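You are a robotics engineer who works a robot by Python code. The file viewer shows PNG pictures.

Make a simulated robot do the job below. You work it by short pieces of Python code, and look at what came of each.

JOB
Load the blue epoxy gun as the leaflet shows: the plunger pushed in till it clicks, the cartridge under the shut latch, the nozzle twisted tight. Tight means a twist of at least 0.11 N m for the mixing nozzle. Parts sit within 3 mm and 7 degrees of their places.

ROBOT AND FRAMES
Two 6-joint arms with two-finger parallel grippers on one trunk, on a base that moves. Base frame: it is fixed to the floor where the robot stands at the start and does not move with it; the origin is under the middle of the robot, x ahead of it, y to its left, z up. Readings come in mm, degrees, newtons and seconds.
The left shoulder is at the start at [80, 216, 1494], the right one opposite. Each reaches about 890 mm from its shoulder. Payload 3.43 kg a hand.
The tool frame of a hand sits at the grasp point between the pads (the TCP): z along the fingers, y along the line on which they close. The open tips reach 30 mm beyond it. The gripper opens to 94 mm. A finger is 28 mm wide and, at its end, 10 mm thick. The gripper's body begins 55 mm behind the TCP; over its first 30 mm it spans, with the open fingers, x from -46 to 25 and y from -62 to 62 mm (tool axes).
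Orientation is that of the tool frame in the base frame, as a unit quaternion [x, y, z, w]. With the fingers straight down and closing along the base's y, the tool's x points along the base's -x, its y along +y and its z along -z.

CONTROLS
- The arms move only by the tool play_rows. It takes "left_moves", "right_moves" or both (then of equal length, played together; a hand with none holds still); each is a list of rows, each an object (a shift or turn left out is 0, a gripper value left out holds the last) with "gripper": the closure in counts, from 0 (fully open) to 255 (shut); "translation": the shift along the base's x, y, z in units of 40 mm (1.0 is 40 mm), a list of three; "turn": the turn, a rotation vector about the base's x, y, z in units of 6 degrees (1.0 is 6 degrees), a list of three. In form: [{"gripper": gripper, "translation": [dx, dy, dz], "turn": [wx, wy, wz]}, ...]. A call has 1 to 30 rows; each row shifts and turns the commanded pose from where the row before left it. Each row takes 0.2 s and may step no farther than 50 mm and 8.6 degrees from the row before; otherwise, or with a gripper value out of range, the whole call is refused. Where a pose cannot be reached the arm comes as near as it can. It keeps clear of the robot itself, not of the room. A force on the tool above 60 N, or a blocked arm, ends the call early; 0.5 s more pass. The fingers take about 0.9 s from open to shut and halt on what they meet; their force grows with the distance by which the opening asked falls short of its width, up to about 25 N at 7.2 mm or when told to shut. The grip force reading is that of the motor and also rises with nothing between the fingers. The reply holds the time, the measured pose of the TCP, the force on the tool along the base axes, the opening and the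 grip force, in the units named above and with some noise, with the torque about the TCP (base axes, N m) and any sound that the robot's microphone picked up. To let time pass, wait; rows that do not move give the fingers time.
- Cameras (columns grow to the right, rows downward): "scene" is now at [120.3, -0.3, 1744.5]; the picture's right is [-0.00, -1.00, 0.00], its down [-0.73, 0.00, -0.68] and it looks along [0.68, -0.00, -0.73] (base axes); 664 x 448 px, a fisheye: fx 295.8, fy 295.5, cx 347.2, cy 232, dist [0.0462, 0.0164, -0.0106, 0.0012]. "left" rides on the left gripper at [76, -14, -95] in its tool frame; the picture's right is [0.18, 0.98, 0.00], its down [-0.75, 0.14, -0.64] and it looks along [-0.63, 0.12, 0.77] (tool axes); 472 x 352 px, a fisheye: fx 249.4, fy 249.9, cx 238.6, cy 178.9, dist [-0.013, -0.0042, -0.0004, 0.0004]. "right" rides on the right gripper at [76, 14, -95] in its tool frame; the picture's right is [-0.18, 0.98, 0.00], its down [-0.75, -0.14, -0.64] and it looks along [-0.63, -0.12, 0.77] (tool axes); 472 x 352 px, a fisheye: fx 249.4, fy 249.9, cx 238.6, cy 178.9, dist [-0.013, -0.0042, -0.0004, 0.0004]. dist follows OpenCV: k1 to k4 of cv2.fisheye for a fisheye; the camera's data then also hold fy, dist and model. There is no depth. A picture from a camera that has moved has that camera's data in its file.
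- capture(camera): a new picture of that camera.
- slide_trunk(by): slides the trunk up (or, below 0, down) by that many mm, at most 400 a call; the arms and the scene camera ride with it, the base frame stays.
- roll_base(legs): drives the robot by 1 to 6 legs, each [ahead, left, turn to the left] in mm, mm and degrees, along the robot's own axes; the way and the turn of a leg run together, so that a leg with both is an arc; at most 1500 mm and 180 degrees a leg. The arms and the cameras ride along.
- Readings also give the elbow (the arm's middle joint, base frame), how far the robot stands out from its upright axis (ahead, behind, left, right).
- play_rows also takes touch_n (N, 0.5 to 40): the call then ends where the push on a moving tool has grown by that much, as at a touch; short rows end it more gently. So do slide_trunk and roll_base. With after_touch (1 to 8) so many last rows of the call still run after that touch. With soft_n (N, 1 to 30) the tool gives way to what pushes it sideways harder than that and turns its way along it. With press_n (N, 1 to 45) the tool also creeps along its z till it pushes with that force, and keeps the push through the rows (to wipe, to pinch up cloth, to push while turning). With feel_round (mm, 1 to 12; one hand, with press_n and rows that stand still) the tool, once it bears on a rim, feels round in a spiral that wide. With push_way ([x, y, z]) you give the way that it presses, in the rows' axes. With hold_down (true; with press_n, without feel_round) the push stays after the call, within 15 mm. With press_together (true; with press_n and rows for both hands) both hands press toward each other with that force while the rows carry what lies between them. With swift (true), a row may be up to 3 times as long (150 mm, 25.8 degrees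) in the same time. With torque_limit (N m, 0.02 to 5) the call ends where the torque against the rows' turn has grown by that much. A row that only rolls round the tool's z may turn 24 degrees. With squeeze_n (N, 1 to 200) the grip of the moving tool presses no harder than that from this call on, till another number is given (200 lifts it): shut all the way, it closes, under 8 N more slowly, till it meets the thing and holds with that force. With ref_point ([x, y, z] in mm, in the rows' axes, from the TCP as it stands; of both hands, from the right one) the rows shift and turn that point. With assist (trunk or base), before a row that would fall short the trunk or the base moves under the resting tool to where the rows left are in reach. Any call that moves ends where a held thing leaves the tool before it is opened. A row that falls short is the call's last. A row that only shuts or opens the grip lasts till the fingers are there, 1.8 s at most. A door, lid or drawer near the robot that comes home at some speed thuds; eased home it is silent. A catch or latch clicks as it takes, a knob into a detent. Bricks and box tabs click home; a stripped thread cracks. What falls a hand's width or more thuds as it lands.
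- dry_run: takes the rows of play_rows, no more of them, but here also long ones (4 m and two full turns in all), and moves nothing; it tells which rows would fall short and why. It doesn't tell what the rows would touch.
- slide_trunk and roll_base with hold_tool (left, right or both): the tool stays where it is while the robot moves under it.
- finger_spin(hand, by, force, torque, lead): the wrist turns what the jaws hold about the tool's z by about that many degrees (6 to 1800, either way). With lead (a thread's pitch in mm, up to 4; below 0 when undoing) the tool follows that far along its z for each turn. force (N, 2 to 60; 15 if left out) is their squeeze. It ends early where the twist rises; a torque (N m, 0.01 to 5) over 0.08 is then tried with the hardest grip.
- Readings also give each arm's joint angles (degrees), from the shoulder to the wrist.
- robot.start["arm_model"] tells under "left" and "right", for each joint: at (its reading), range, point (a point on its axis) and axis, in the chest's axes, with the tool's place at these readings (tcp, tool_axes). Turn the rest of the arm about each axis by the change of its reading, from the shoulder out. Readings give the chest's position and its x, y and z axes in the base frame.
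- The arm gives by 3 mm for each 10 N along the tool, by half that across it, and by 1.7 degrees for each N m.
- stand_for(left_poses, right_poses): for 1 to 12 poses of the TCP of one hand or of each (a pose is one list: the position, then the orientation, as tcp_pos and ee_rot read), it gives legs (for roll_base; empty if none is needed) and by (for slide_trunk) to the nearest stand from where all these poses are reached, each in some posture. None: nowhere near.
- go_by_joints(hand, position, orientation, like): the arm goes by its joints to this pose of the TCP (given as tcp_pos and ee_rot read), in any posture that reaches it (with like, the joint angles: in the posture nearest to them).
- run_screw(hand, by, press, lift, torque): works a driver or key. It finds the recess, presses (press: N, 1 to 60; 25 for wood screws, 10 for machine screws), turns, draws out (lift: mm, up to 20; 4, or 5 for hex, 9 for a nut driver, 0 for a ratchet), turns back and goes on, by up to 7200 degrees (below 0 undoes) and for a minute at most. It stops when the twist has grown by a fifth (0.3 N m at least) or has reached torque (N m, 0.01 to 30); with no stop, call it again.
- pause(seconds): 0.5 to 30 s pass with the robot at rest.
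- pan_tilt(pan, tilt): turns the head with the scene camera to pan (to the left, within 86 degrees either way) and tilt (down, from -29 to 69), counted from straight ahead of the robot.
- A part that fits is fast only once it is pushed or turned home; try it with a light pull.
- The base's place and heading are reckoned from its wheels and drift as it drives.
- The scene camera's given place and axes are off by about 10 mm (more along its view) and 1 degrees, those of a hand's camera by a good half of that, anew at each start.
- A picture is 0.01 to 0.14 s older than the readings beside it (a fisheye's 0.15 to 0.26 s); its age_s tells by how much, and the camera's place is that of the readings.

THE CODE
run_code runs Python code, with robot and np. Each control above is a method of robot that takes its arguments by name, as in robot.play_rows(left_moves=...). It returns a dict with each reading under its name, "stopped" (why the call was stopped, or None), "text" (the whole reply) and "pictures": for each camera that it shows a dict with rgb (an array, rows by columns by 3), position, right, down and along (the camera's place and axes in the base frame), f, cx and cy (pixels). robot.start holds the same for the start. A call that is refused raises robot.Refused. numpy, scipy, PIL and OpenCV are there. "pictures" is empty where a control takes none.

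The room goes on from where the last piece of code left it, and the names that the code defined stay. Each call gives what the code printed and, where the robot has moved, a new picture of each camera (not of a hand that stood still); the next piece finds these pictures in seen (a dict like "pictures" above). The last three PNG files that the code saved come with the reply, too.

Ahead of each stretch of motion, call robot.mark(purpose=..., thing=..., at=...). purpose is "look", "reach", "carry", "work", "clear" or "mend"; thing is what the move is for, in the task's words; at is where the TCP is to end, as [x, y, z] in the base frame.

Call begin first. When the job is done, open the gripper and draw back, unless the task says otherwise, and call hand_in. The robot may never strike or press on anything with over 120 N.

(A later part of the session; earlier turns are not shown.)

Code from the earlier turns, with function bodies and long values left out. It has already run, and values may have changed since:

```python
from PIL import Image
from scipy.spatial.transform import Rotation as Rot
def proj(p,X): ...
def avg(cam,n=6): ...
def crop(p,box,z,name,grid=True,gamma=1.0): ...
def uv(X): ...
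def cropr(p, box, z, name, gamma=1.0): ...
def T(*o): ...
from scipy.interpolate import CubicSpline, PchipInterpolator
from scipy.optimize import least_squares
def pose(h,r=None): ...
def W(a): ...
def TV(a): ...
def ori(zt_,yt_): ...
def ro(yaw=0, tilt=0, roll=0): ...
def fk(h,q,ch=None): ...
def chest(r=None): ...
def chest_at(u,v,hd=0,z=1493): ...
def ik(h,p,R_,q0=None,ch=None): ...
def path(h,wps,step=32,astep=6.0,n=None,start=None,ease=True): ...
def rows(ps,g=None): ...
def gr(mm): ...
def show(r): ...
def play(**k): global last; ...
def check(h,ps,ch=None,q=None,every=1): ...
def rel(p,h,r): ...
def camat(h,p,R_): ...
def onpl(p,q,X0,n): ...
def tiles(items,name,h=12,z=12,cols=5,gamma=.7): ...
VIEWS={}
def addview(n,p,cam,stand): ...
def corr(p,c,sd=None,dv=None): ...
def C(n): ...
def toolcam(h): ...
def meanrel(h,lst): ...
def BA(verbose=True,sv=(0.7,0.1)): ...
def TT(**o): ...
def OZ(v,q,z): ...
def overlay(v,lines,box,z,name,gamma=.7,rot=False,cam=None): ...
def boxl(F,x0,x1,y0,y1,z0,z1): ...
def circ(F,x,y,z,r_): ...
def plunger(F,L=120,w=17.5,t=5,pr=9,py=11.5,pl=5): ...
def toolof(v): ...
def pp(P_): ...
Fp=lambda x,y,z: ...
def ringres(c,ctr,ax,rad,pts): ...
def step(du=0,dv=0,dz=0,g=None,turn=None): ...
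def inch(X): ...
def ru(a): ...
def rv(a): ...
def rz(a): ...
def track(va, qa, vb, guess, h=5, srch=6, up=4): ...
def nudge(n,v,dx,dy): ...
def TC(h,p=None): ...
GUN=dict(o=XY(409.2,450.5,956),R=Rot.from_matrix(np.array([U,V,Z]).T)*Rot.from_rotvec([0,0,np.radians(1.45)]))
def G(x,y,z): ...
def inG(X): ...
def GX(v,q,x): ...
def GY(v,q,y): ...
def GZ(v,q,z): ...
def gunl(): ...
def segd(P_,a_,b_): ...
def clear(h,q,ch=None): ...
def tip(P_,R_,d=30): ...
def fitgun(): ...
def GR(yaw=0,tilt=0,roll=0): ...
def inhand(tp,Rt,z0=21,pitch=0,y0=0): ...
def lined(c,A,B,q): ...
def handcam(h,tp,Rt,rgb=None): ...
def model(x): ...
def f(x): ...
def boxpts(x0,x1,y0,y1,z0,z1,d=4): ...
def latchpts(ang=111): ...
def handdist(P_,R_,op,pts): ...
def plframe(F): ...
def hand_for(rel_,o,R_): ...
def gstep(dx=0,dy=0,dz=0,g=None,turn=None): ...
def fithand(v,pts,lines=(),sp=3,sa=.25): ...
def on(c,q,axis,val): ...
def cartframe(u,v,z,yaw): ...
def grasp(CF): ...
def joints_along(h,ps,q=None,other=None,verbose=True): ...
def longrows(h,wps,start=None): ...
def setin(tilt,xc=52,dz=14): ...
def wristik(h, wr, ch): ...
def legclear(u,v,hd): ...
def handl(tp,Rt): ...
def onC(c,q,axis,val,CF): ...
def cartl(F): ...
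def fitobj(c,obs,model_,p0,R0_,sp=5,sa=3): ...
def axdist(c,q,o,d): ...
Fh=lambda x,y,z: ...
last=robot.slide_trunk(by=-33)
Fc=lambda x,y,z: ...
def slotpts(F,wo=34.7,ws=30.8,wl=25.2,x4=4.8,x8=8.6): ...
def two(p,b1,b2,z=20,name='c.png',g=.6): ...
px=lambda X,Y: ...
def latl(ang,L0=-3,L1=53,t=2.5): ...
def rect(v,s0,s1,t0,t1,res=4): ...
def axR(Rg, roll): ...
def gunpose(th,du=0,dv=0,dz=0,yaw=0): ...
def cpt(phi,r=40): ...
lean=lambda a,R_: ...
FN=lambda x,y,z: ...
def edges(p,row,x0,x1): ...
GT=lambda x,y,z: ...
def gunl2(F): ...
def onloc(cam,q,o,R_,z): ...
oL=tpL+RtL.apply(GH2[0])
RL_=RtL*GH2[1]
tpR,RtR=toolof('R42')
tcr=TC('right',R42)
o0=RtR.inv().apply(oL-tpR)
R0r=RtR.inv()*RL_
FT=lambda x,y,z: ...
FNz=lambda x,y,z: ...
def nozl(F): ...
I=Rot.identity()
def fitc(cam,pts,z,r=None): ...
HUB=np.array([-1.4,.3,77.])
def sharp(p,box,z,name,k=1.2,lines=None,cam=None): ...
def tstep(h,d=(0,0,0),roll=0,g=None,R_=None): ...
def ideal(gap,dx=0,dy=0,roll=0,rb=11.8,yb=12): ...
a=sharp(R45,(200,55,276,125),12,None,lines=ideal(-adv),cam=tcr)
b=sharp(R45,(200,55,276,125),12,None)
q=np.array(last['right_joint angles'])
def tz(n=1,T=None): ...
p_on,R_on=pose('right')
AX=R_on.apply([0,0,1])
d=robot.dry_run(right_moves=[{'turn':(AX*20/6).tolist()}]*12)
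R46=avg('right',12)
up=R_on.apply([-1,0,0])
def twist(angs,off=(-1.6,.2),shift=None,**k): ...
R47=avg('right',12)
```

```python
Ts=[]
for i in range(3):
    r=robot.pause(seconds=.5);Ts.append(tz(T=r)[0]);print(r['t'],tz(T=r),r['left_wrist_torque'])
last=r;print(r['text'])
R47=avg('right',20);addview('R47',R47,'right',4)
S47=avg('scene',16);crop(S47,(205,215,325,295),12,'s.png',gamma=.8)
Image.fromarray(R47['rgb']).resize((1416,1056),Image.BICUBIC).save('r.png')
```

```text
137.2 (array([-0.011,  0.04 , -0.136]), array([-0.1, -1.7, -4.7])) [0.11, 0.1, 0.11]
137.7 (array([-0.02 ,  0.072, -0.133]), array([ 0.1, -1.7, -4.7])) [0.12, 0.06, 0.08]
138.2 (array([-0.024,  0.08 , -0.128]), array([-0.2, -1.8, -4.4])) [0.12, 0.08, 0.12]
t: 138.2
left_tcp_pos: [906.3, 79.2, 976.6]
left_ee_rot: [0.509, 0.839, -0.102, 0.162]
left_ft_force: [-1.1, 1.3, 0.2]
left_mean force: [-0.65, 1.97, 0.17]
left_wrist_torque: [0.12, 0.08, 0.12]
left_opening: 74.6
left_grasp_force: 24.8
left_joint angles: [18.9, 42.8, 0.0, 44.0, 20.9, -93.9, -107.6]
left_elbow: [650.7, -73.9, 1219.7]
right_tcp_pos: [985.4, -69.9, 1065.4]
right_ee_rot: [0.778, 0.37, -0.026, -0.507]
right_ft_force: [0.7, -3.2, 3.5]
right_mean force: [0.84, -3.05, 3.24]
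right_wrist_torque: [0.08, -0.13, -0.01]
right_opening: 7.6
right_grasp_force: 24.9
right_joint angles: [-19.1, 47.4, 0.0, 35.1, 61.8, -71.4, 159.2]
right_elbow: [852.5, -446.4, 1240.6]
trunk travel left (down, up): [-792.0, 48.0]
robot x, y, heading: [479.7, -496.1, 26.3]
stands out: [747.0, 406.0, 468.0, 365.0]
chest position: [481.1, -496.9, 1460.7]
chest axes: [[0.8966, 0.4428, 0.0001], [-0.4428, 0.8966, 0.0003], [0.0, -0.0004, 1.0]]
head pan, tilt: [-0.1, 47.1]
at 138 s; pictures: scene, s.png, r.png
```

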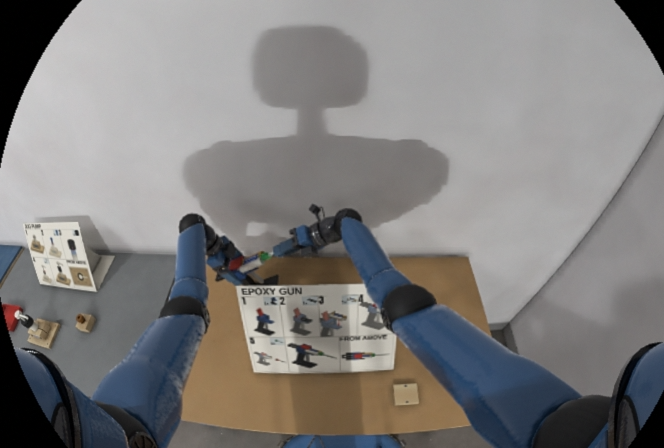

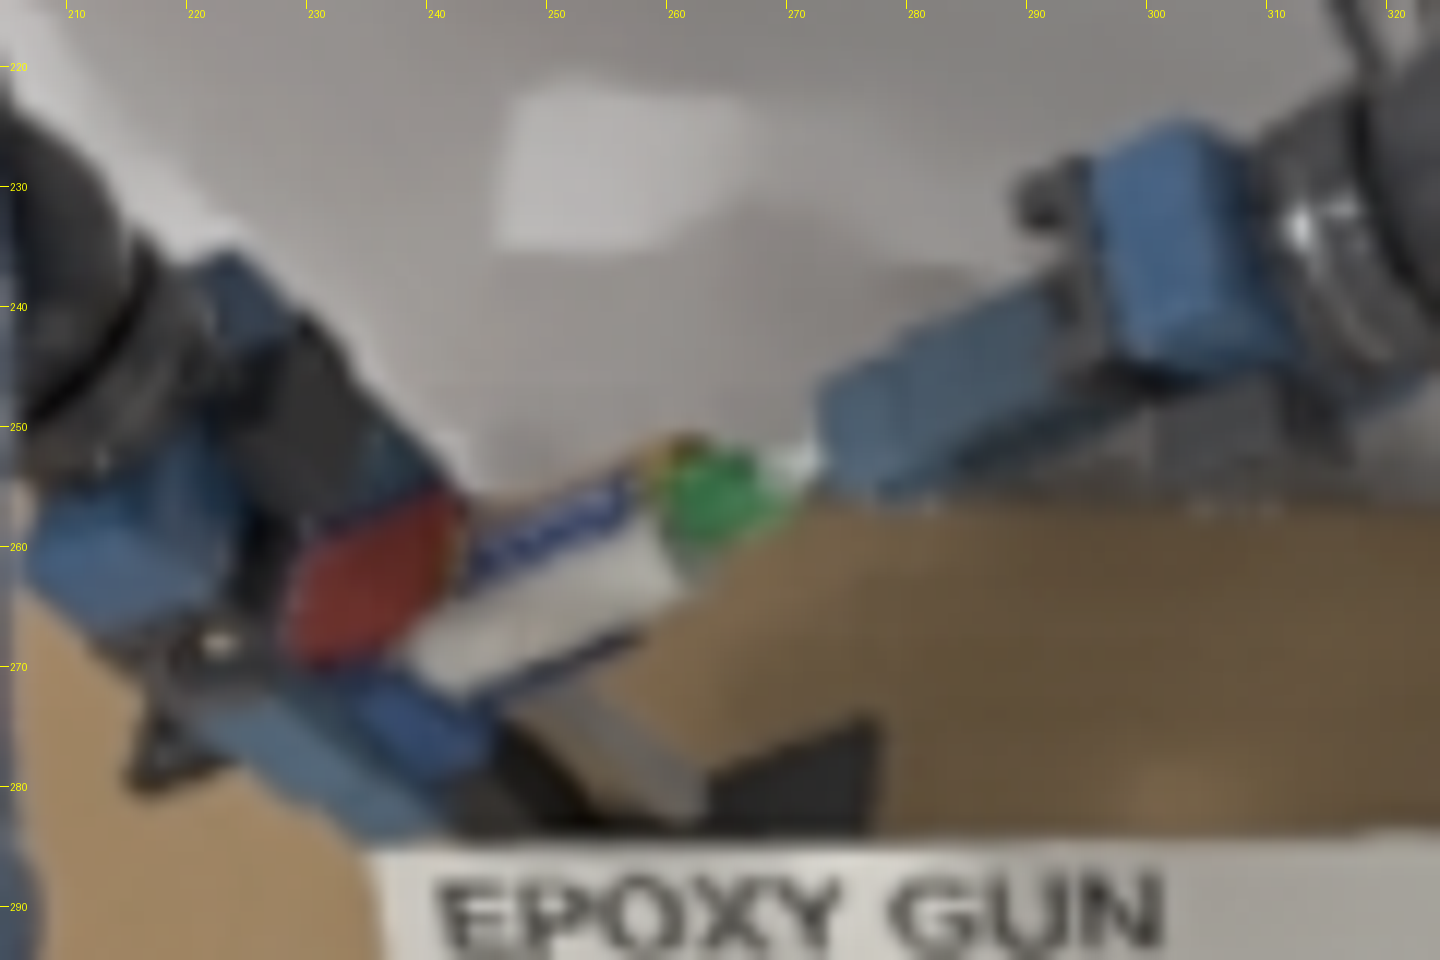

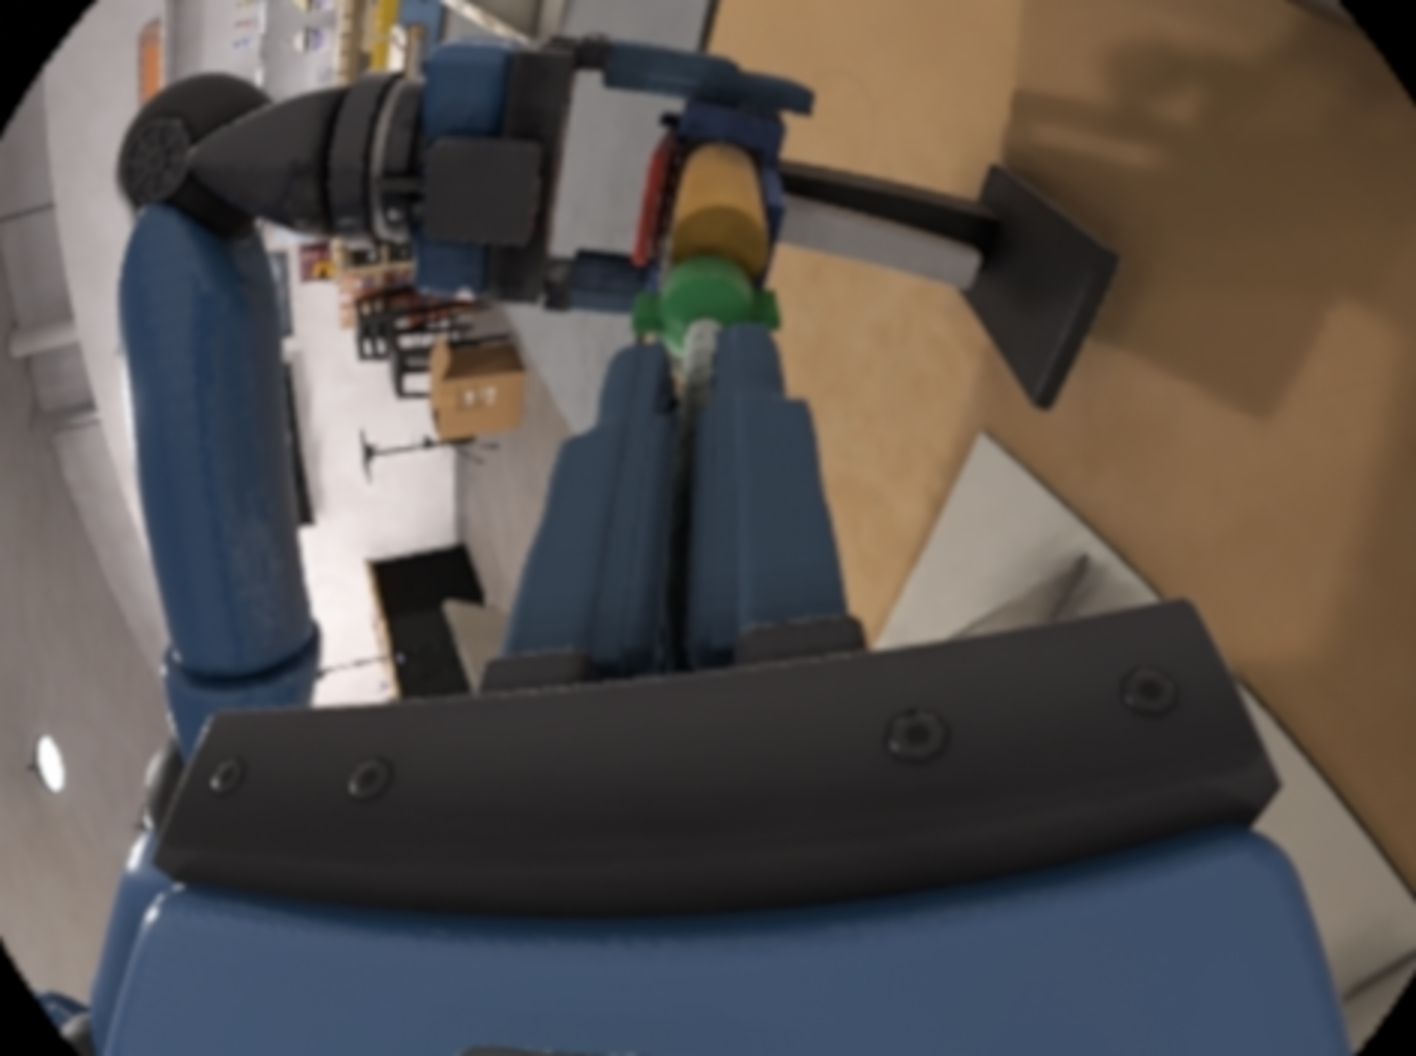

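```python
tpR,RtR=toolof('R47');tcr=TC('right',R47)
# cartridge frame in base from the seated right hand
Rn=R_on*Rot.from_matrix(np.array([[0,0,-1],[0,-1,0],[-1,0,0]]).T.astype(float))
on=p_on+R_on.apply(HUB)-Rn.apply([104.3-9,0,0])-Rn.apply([1,0,0])
print(uv(on),(GUN['R'].inv()*Rn).as_rotvec(degrees=True))
o0=RtR.inv().apply(on-tpR);R0r=RtR.inv()*Rn
def model(o_,R_,rim,spin):
    F=lambda x,y,z:o_+R_.apply([x,y,z])
    S=Rot.from_rotvec([-np.radians(spin),0,0]);Fn=lambda x,y,z:F(*(S.apply([x,y,z])+[rim,0,0]))
    L=[circ(F,90.9,y,0,11.8) for y in(-12,12)]+boxl(F,-35,19,-20,20,21.5,25)+boxl(F,-90,39,-32.5,32.5,-134,-125)+boxl(F,0,58.7,-19.5,19.5,-15.8,-12)
    return L+[(circ(Fn,x,0,0,r),(255,0,255)) for x,r in[(0,10.8),(14,10.8),(22,4)]]+[(l,(0,255,255)) for l in boxl(Fn,1,14,-2,2,-17,17)]
a=sharp(R47,(195,40,285,130),10,None,k=.6,lines=model(o0,R0r,92.5,165),cam=tcr)
b=sharp(R47,(205,20,385,200),5,None,k=.6,lines=model(o0,R0r,92.5,165),cam=tcr)
Image.fromarray(np.hstack([np.array(a),np.array(b)])).save('o.png')
```

```text
Traceback (most recent call last):
  File "code135", line 1, in <module>
    tpR,RtR=toolof('R47');tcr=TC('right',R47)
            ~~~~~~^^^^^^^
  File "code21", line 4, in toolof
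    h=VIEWS[v]['cam'];c=C(v);t=corr(toolcam(h),CAL[h])
                                    ~~~~~~~^^^
  File "code15", line 20, in toolcam
    q=dict(L1 if h=='left' else R1)
TypeError: Single rotation is not subscriptable.
at 138 s; pictures: none, as the robot has not moved
```

```python
R1=VIEWS['R1']['p']
tpR,RtR=toolof('R47');tcr=TC('right',R47)
Rn=R_on*Rot.from_matrix(np.array([[0,0,-1],[0,-1,0],[-1,0,0]]).T.astype(float))
on=p_on+R_on.apply(HUB)-Rn.apply([104.3-9,0,0])-Rn.apply([1,0,0])
print(uv(on),(GUN['R'].inv()*Rn).as_rotvec(degrees=True))
o0=RtR.inv().apply(on-tpR);R0r=RtR.inv()*Rn
def model(o_,R_,rim,spin):
    F=lambda x,y,z:o_+R_.apply([x,y,z])
    S=Rot.from_rotvec([-np.radians(spin),0,0]);Fn=lambda x,y,z:F(*(S.apply([x,y,z])+[rim,0,0]))
    L=[circ(F,90.9,y,0,11.8) for y in(-12,12)]+boxl(F,-35,19,-20,20,21.5,25)+boxl(F,-90,39,-32.5,32.5,-134,-125)+boxl(F,0,58.7,-19.5,19.5,-15.8,-12)
    return L+[(circ(Fn,x,0,0,r),(255,0,255)) for x,r in[(0,10.8),(14,10.8),(22,4)]]+[(l,(0,255,255)) for l in boxl(Fn,1,14,-2,2,-17,17)]
a=sharp(R47,(195,40,285,130),10,None,k=.6,lines=model(o0,R0r,92.5,165),cam=tcr)
b=sharp(R47,(205,20,385,200),5,None,k=.6,lines=model(o0,R0r,92.5,165),cam=tcr)
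Image.fromarray(np.hstack([np.array(a),np.array(b)])).save('o.png')
```

```text
[324.989 446.743 980.539] [  0.072 -29.781   0.178]
at 138 s; pictures: o.png
```

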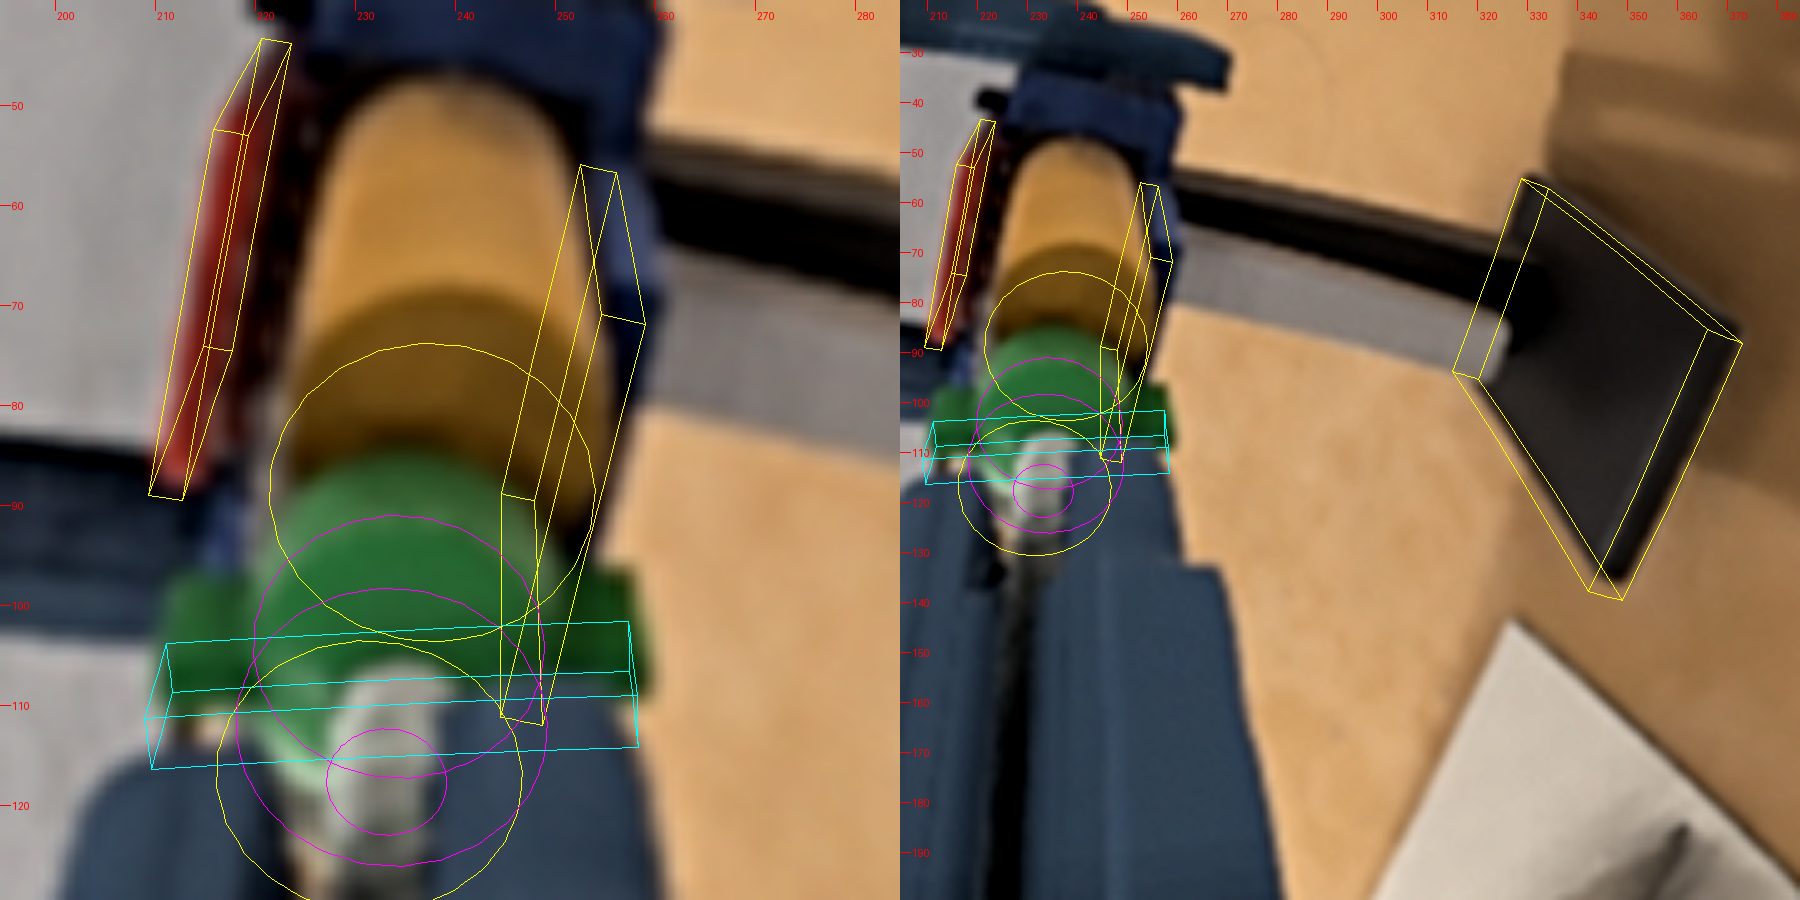

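```python
rimT=onloc(tcr,(235.4,97.9),np.zeros(3),I,80);print('rim in tool',rimT)
RIM=tpR+RtR.apply(rimT);print(uv(RIM),uv(on+Rn.apply([91,0,0])),uv(oL+RL_.apply([91,0,-.4])))
RIM=(RIM+on+Rn.apply([91,0,0]))/2
a_=Rn.apply([1,0,0]);dn=Rn.apply([0,0,-1]);nr=Rn.apply([0,-1,0])
def hubpose(al,m,rx,rz,ry=0):
    mv=np.cos(np.radians(m))*dn+np.sin(np.radians(m))*nr;c_,s_=np.cos(np.radians(al)),np.sin(np.radians(al))
    z_=-(c_*a_+s_*mv);x_=c_*mv-s_*a_;R_=Rot.from_matrix(np.array([x_,np.cross(z_,x_),z_]).T)
    return RIM-R_.apply([rx,ry,rz]),R_
def tipclear(P_,R_):
    X=R_.inv().apply(RIM+np.outer(np.linspace(22,125.5,40),a_)-P_)
    return round(np.linalg.norm(np.maximum(0,np.maximum(np.array([-46,-62,-200])-X,X-np.array([25,62,-55]))),axis=1).min()-3.5,1)
for al in(42,48,55):
    for m in(140,150,160,170):
        P_,R_=hubpose(al,m,15.5,30.5);q,e=ik('right',P_,R_,[-19,47,0,35,40,-80,50]);print(al,m,q.round(),round(e,1),clear('right',q),tipclear(P_,R_))
```

```text
rim in tool [ 1.437 -0.06  80.   ]
[ 402.641  453.108 1025.248] [ 403.942  448.877 1025.737] [ 404.275  450.095 1026.523]
42 140 [-36.  39.   0.  59.   5. -63.  98.] 0.0 (119, 25) 8.0
42 150 [-35.  44.   0.  52.   7. -68. 104.] 0.0 (131, 38) 8.0
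42 160 [-35.  50.   0.  42.   9. -71. 109.] 0.0 (145, 50) 8.0
42 170 [-34.  60.   0.  24.  13. -69. 113.] 0.0 (168, 61) 8.0
48 140 [-38.  40.   0.  59.  -3. -65. 103.] 0.0 (125, 20) 18.9
48 150 [-38.  46.   0.  51.  -1. -69. 108.] 0.0 (138, 35) 18.9
48 160 [-37.  53.   0.  39.   3. -72. 113.] 0.0 (154, 48) 18.9
48 170 [-35.  66.   0.  12.   7. -65. 116.] 2.8 (183, 58) 18.9
55 140 [-41.  42.   0.  56. -12. -66. 109.] 0.0 (130, 15) 31.3
55 150 [-40.  48.   0.  47.  -9. -71. 114.] 0.0 (145, 31) 31.3
55 160 [-39.  57.   0.  31.  -5. -71. 118.] 0.0 (165, 46) 31.3
55 170 [-38.  67.   0.  12.  -0. -67. 121.] 10.9 (187, 52) 31.3
at 138 s; pictures: none, as the robot has not moved
```

```python
AL=46;M0=148
p0,R0_=pose('right')
rim0=R0_.inv().apply(RIM-p0);x0_=R0_.apply([1,0,0]);m0=np.degrees(np.arctan2(x0_@nr,x0_@dn))%360;print(rim0,m0)
N=18;t=np.linspace(0,1,N+1)
sm=lambda t,a,b:(lambda x:x*x*(3-2*x)*.5+x*.5)(np.clip((t-a)/(b-a),0,1))
ms=m0+(M0-m0)*sm(t,0,.88);als=AL*sm(t,.22,.95)
rzf=PchipInterpolator([0,15,30,40,46],[rim0[2],76,63,48,37]);rxf=PchipInterpolator([0,15,30,40,46],[rim0[0],2,8,16,22])
ps=[hubpose(al,m,float(rxf(al)),float(rzf(al)),rim0[1]*(1-tt)) for al,m,tt in zip(als,ms,t)]
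dR=R0_*ps[0][1].inv();print(np.degrees(dR.magnitude()))
ps=[(p,Rot.from_rotvec(dR.as_rotvec()*(1-tt))*R_) for (p,R_),tt in zip(ps,t)];ps[0]=(p0,R0_)
q=None
for i,(p,R_) in enumerate(ps):
    q,e=ik('right',p,R_,q);print(i,round(als[i]),round(ms[i]),uv(p).round(),q.round(),round(e,1),clear('right',q),tipclear(p,R_))
rw=rows(ps);print([round(np.linalg.norm(r['turn'])*6,1) for r in rw])
```

```text
[ 1.193  0.772 81.904] 247.1430341818771
1.0506383499967433
0 0 247 [ 475.  453. 1065.] [-19.  47.   0.  36.  62. -72. 159.] 0.0 (95, 75) 7.9
1 0 243 [ 474.  452. 1066.] [-19.  47.   0.  37.  62. -72. 156.] 0.0 (95, 71) 7.9
2 0 239 [ 474.  452. 1066.] [-19.  47.   0.  37.  61. -72. 152.] 0.0 (95, 66) 7.9
3 0 233 [ 474.  452. 1066.] [-19.  47.   0.  37.  61. -72. 146.] 0.0 (95, 60) 7.9
4 0 227 [ 475.  452. 1066.] [-19.  47.   0.  37.  61. -72. 140.] 0.0 (95, 56) 7.9
5 2 220 [ 473.  454. 1068.] [-19.  49.   0.  33.  60. -73. 132.] 0.0 (105, 57) 7.5
6 5 212 [ 470.  455. 1070.] [-20.  52.   0.  30.  57. -73. 125.] 0.0 (118, 59) 7.1
7 8 205 [ 467.  457. 1073.] [-21.  54.   0.  28.  54. -74. 120.] 0.0 (130, 63) 6.5
8 12 197 [ 462.  456. 1076.] [-22.  54.   0.  29.  49. -74. 115.] 0.0 (140, 66) 6.2
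9 16 189 [ 457.  455. 1078.] [-23.  54.   0.  34.  44. -76. 113.] 0.0 (145, 68) 6.1
10 21 182 [ 452.  453. 1079.] [-25.  52.   0.  39.  38. -76. 111.] 0.0 (147, 69) 6.0
11 25 174 [ 447.  449. 1078.] [-27.  50.   0.  44.  31. -77. 109.] 0.0 (147, 69) 5.9
12 29 167 [ 443.  446. 1076.] [-29.  48.   0.  49.  25. -77. 107.] 0.0 (146, 64) 8.3
13 34 161 [ 440.  444. 1072.] [-31.  46.   0.  53.  19. -76. 105.] 0.0 (144, 55) 11.8
14 37 156 [ 437.  443. 1067.] [-33.  44.   0.  55.  14. -74. 104.] 0.0 (141, 46) 14.0
15 41 151 [ 436.  443. 1062.] [-34.  43.   0.  57.   9. -72. 103.] 0.0 (138, 40) 15.2
16 44 148 [ 435.  444. 1058.] [-36.  42.   0.  58.   5. -70. 104.] 0.0 (135, 35) 15.6
17 46 148 [ 435.  446. 1055.] [-36.  43.   0.  56.   2. -70. 105.] 0.0 (135, 35) 15.4
18 46 148 [ 435.  446. 1054.] [-36.  43.   0.  56.   2. -70. 105.] 0.0 (135, 35) 15.5
[np.float64(3.7), np.float64(4.7), np.float64(5.6), np.float64(6.4), np.float64(7.3), np.float64(7.9), np.float64(8.4), np.float64(8.7), np.float64(8.8), np.float64(8.8), np.float64(8.5), np.float64(8.1), np.float64(7.5), np.float64(6.7), np.float64(5.7), np.float64(4.2), np.float64(2.3), np.float64(0.2)]
at 138 s; pictures: none, as the robot has not moved
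```

```python
N=19;t=np.linspace(0,1,N+1)
ms=m0+(M0-m0)*sm(t,0,.92);als=AL*sm(t,.22,1.0)
ps=[hubpose(al,m,float(rxf(al)),float(rzf(al)),rim0[1]*(1-tt)) for al,m,tt in zip(als,ms,t)]
ps=[(p,Rot.from_rotvec(dR.as_rotvec()*(1-tt))*R_) for (p,R_),tt in zip(ps,t)];ps[0]=(p0,R0_)
rw=rows(ps);print(max(np.linalg.norm(r['turn'])*6 for r in rw))
print(robot.dry_run(right_moves=rw)['text'][:200])
robot.mark(purpose='reach',thing='hub of the mixing nozzle',at=hubpose(AL,M0,15.5,30.5)[0].tolist())
play(right_moves=[{'gripper':gr(40)}]+rw)
R48=avg('right',16);addview('R48',R48,'right',4);L48=avg('left',6)
tpR,RtR=toolof('R48');tcr=TC('right',R48)
o0=RtR.inv().apply(RIM-91*a_-tpR);R0r=RtR.inv()*Rn
a=sharp(R48,(170,30,320,200),6,None,k=.5,lines=model(o0,R0r,91,168),cam=tcr);b=sharp(R48,(170,30,320,200),6,None,k=.5)
Image.fromarray(np.hstack([np.array(a),np.array(b)])).save('o.png')
```

```text
7.97523264429317
every row is in reach
t 143.5 stopped None
left [305.357 447.602 976.3  ] z [0.376, 0.003, -0.927] y [-0.023, 1.0, -0.006] F [-0.493  0.13   1.7  ] T [-0.041, 0.12, -0.01] open 74.6 grip 25.0 q [18.9, 42.8, 0.0, 44.1, 21.0, -94.0, -107.7]
right [ 430.822  445.839 1055.1  ] z [-0.312, 0.373, -0.874] y [-0.288, 0.839, 0.461] F [ 0.857 -0.752  0.2  ] T [0.014, -0.018, -0.01] open 39.7 grip 0.0 q [-36.6, 43.3, 0.0, 55.6, 1.6, -69.9, 105.3]
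  >> right joints allow a turn about the tool's z of: [60.0, -270.0]
at 144 s; pictures: scene, right, o.png
```

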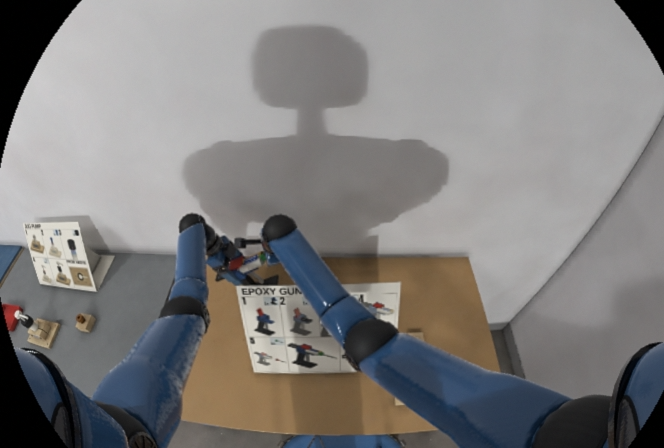

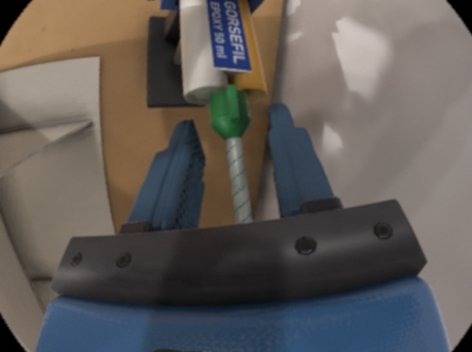

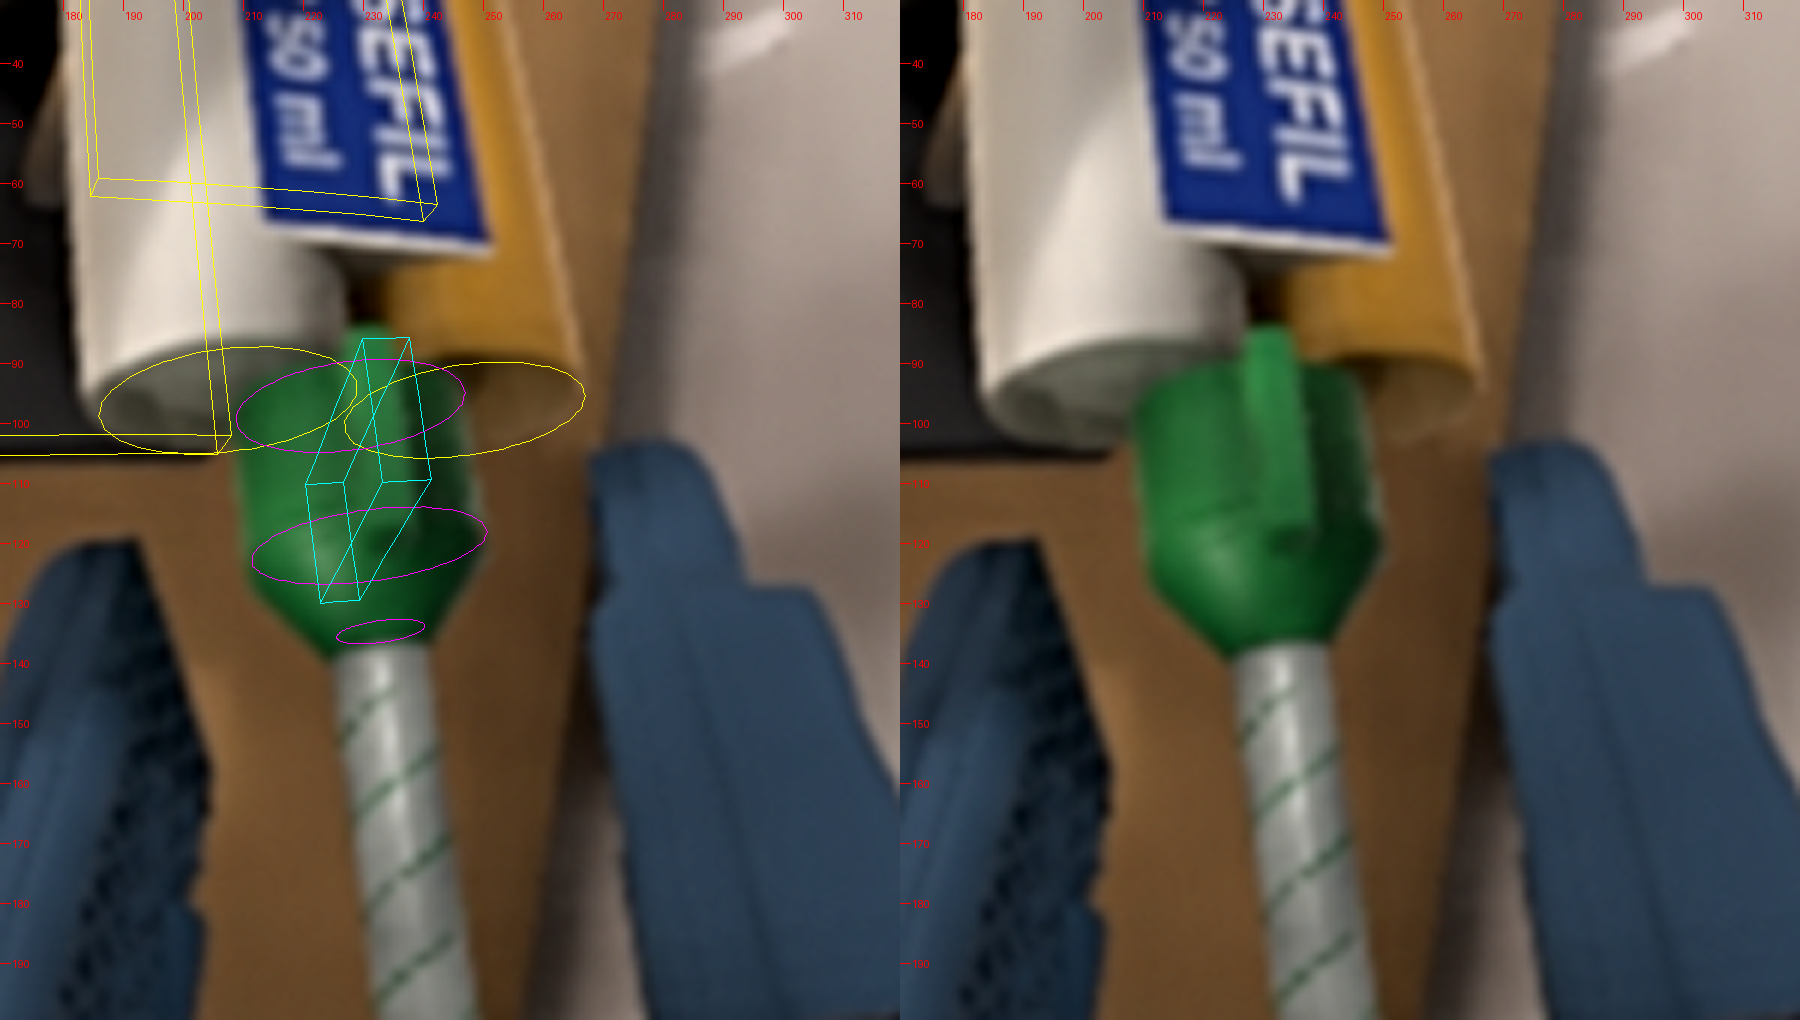

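```python
print('rim pred',o0+R0r.apply([91,0,0]),'axis',R0r.apply([1,0,0]))
def silh(o_,R_,x,r,yc=0):
    # the two silhouette points of a circle about the axis
    cc=o_+R_.apply([x,yc,0]);n_=np.cross(R_.apply([1,0,0]),cc-tcr['position']);n_/=np.linalg.norm(n_)
    return cc+r*n_,cc-r*n_
def f(x):
    o_=o0+x[:3];R_=Rot.from_rotvec(np.radians(x[3:6]))*R0r;F=lambda *a:o_+R_.apply(a);res=[]
    res+=list(proj(tcr,F(80.6,-11.1,12.2))-(213.3,66.3))+list(proj(tcr,F(80.6,11.1,12.2))-(251.7,70.5))
    res+=list(proj(tcr,F(90.9,-12,0))-(205.3,94.8))+list(proj(tcr,F(90.9,12,0))-(246,96.2))
    res+=list(proj(tcr,F(39,-32.5,-134))-(147.5,107.5))
    res+=[lined(tcr,F(120,0,0),F(170,0,0),(233.4,140)),lined(tcr,F(120,0,0),F(170,0,0),(240.8,198))]
    sl_=sorted([proj(tcr,X)[0] for yc in(-12,12) for X in silh(o_,R_,90.9,11.8,yc)]);res+=[sl_[0]-183.3,sl_[-1]-266.3]
    return np.r_[np.array(res)/.6,x[:3]/2.5,x[3:]/.7]
o=least_squares(f,np.zeros(6));print(o.x,o.fun[:-6]*.6)
oN=o0+o.x[:3];RN=Rot.from_rotvec(np.radians(o.x[3:]))*R0r
print('barrel end centre in tool',oN+RN.apply([90.9,0,0]),'axis',RN.apply([1,0,0]))
def model2(o_,R_,rim,spin):
    F=lambda x,y,z:o_+R_.apply([x,y,z])
    S=Rot.from_rotvec([-np.radians(spin),0,0]);Fn=lambda x,y,z:F(*(S.apply([x,y,z])+[rim,0,0]))
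    return [circ(F,90.9,y,0,11.8) for y in(-12,12)]+[(circ(Fn,x,0,0,r),(255,0,255)) for x,r in[(0,10.8),(14,10.8),(23.5,4.2)]]+[([Fn(x,y,-17) for x,y in[(0,-2),(0,2),(15,2),(15,-2),(0,-2)]],(0,255,255))]
sharp(R48,(175,55,285,150),11,'o.png',k=.5,lines=model2(oN,RN,92,168),cam=tcr)
```

```text
rim pred [18.854 -0.021 37.695] axis [-0.719 -0.002 -0.695]
[ 1.301 -0.708 -1.28   0.254 -0.915 -0.272] [-0.701  0.35  -0.206 -0.162  0.49  -0.257  0.203  0.124 -0.191 -0.241
  0.567 -0.048  0.564  0.369]
barrel end centre in tool [21.246 -0.139 35.448] axis [-0.708  0.004 -0.706]
at 144 s; pictures: o.png
```

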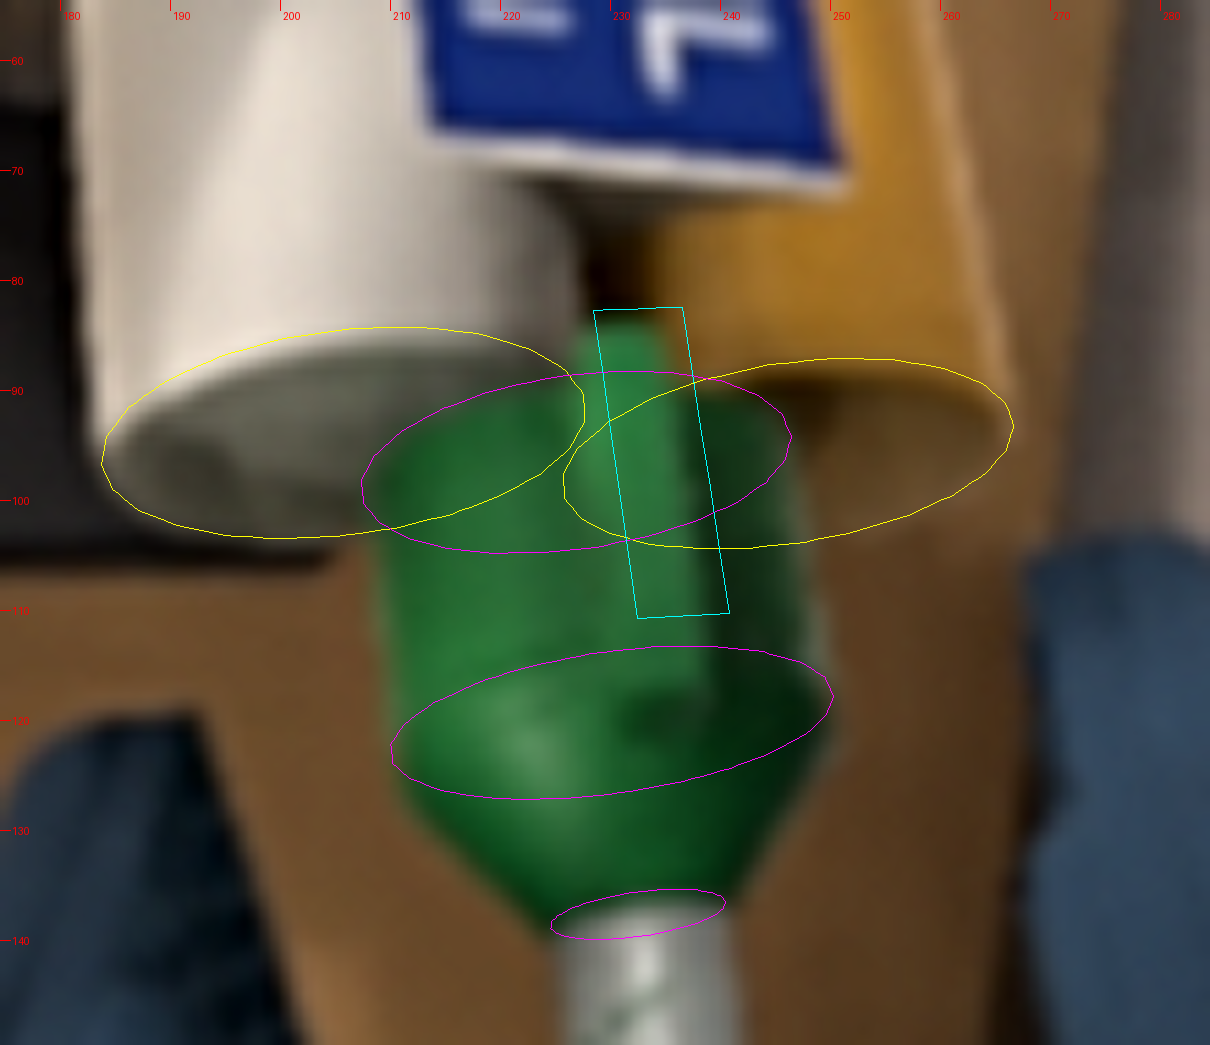

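```python
play(right_moves=[tstep('right',(2.6,0,2.9),g=gr(34)),tstep('right',(1.6,-.1,1.8),g=gr(30)),{},{'gripper':255},{},{}],squeeze_n=16)
PAX=np.array([15.8,0,31.])+8*np.array([-.715,0,-.70]);AT=np.array([.715,0,.70]);AT/=np.linalg.norm(AT)
def wr(r=None):
    r=r or last;R_=pose('right',r)[1];F_=R_.inv().apply(r.get('right_mean force',r['right_ft_force']));T_=R_.inv().apply(r['right_wrist_torque'])
    Tp=T_-np.cross(PAX/1000,F_);return round(float(-Tp@AT),3),F_.round(1),Tp.round(2)
print(wr())
R49=avg('right',12)
sharp(R49,(175,55,285,175),9,'r.png',k=.5)
```

```text
t 145.5 stopped None
left [305.357 447.602 976.3  ] z [0.376, 0.003, -0.927] y [-0.023, 1.0, -0.006] F [-0.853  0.305  1.1  ] T [-0.019, 0.098, -0.01] open 74.6 grip 25.1 q [18.9, 42.8, 0.0, 44.0, 21.0, -93.9, -107.7]
right [ 427.693  445.587 1050.3  ] z [-0.31, 0.371, -0.876] y [-0.288, 0.841, 0.458] F [0.894 0.008 0.6  ] T [0.004, 0.009, -0.01] open 20.4 grip 15.3 q [-36.9, 44.1, 0.0, 53.3, 1.4, -68.5, 105.6]
  >> right joints allow a turn about the tool's z of: [60.0, -270.0]
(0.002, array([-0.1, -0.3, -0.6]), array([-0.02, -0.  ,  0.01]))
at 146 s; pictures: scene, right, r.png
```

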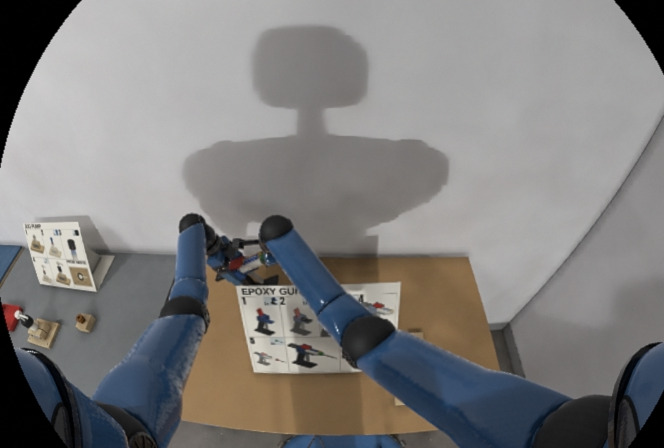

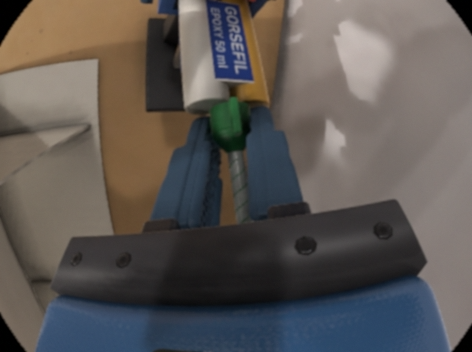

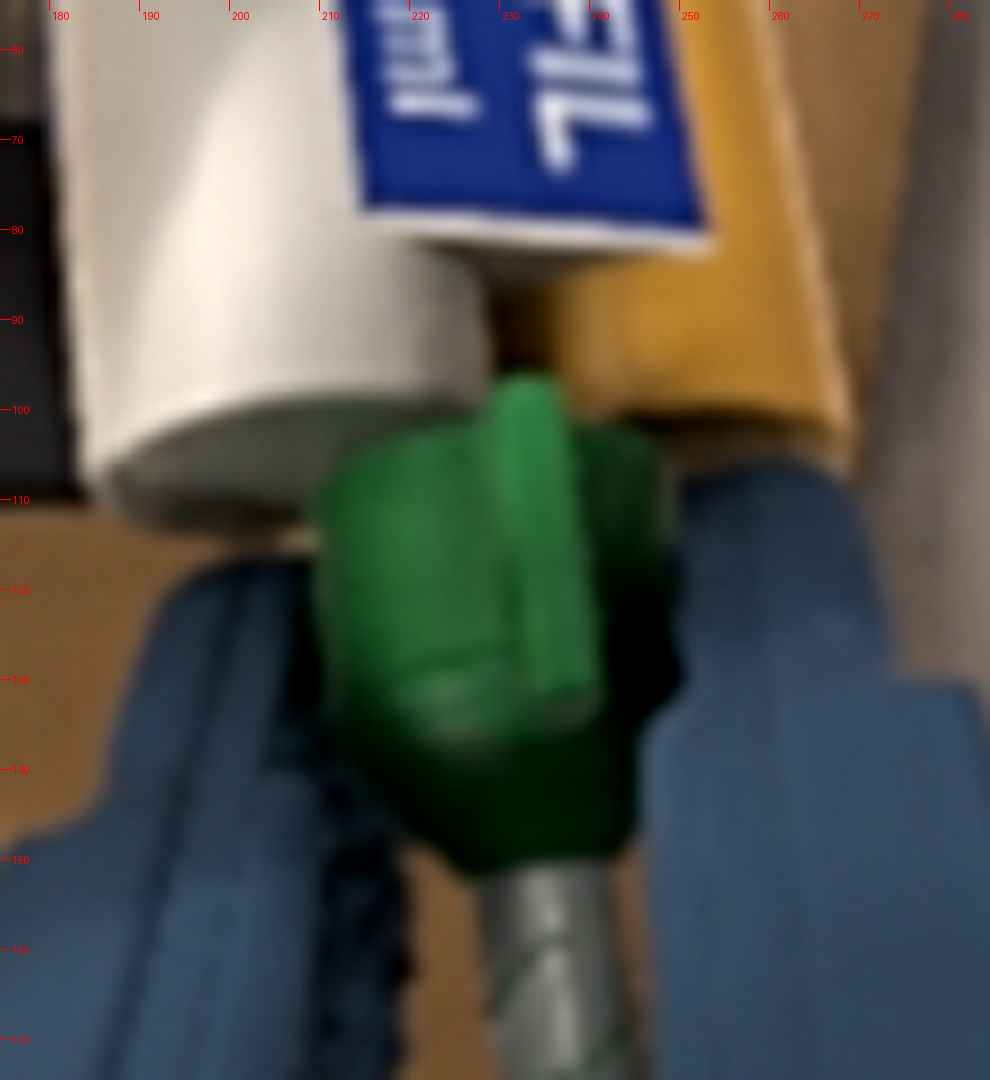

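```python
p_h,R_h=pose('right')
def twist2(angs,**k):
    p,R_=pose('right');ax_=R_.apply(AT)
    play(right_moves=[{'turn':(ax_*a/6).tolist()} for a in angs],ref_point=R_.apply(PAX).tolist(),**k)
    p,R_=pose('right');print('turned',round(float(np.degrees((R_h.inv()*R_).as_rotvec())@AT),1),wr())
robot.mark(purpose='work',thing='mixing nozzle',at=hubpose(AL,M0+10,15.8,31)[0].tolist())
twist2([1]*14+[0,0],torque_limit=.16)
R50=avg('right',12)
a=sharp(R49,(175,55,285,175),8,None,k=.5);b=sharp(R50,(175,55,285,175),8,None,k=.5)
Image.fromarray(np.hstack([np.array(a),np.array(b)])).save('o.png')
```

```text
t 149.8 stopped stopped in row 14 (right hand): the torque grew by the amount asked; the commanded pose is now the measured one
left [305.491 447.648 976.3  ] z [0.377, 0.004, -0.926] y [-0.02, 1.0, -0.004] F [ 0.635 -0.978  1.2  ] T [0.012, 0.116, -0.02] open 74.6 grip 25.1 q [18.9, 42.9, 0.0, 43.9, 21.0, -93.9, -107.8]
right [ 426.697  446.964 1050.7  ] z [-0.274, 0.241, -0.931] y [-0.193, 0.935, 0.299] F [-0.581 -0.05   0.2  ] T [0.022, 0.0, 0.05] open 20.5 grip 15.0 q [-35.9, 51.6, 0.0, 41.0, 4.7, -71.7, 111.9]
  >> right joints allow a turn about the tool's z of: [60.0, -280.0]
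  >> stopped in row 14 (right hand): the torque grew by the amount asked; the commanded pose is now the measured one
turned 11.9 (0.043, array([ 0.6,  0.1, -0. ]), array([-0.01, -0.  , -0.05]))
at 150 s; pictures: scene, right, o.png
```

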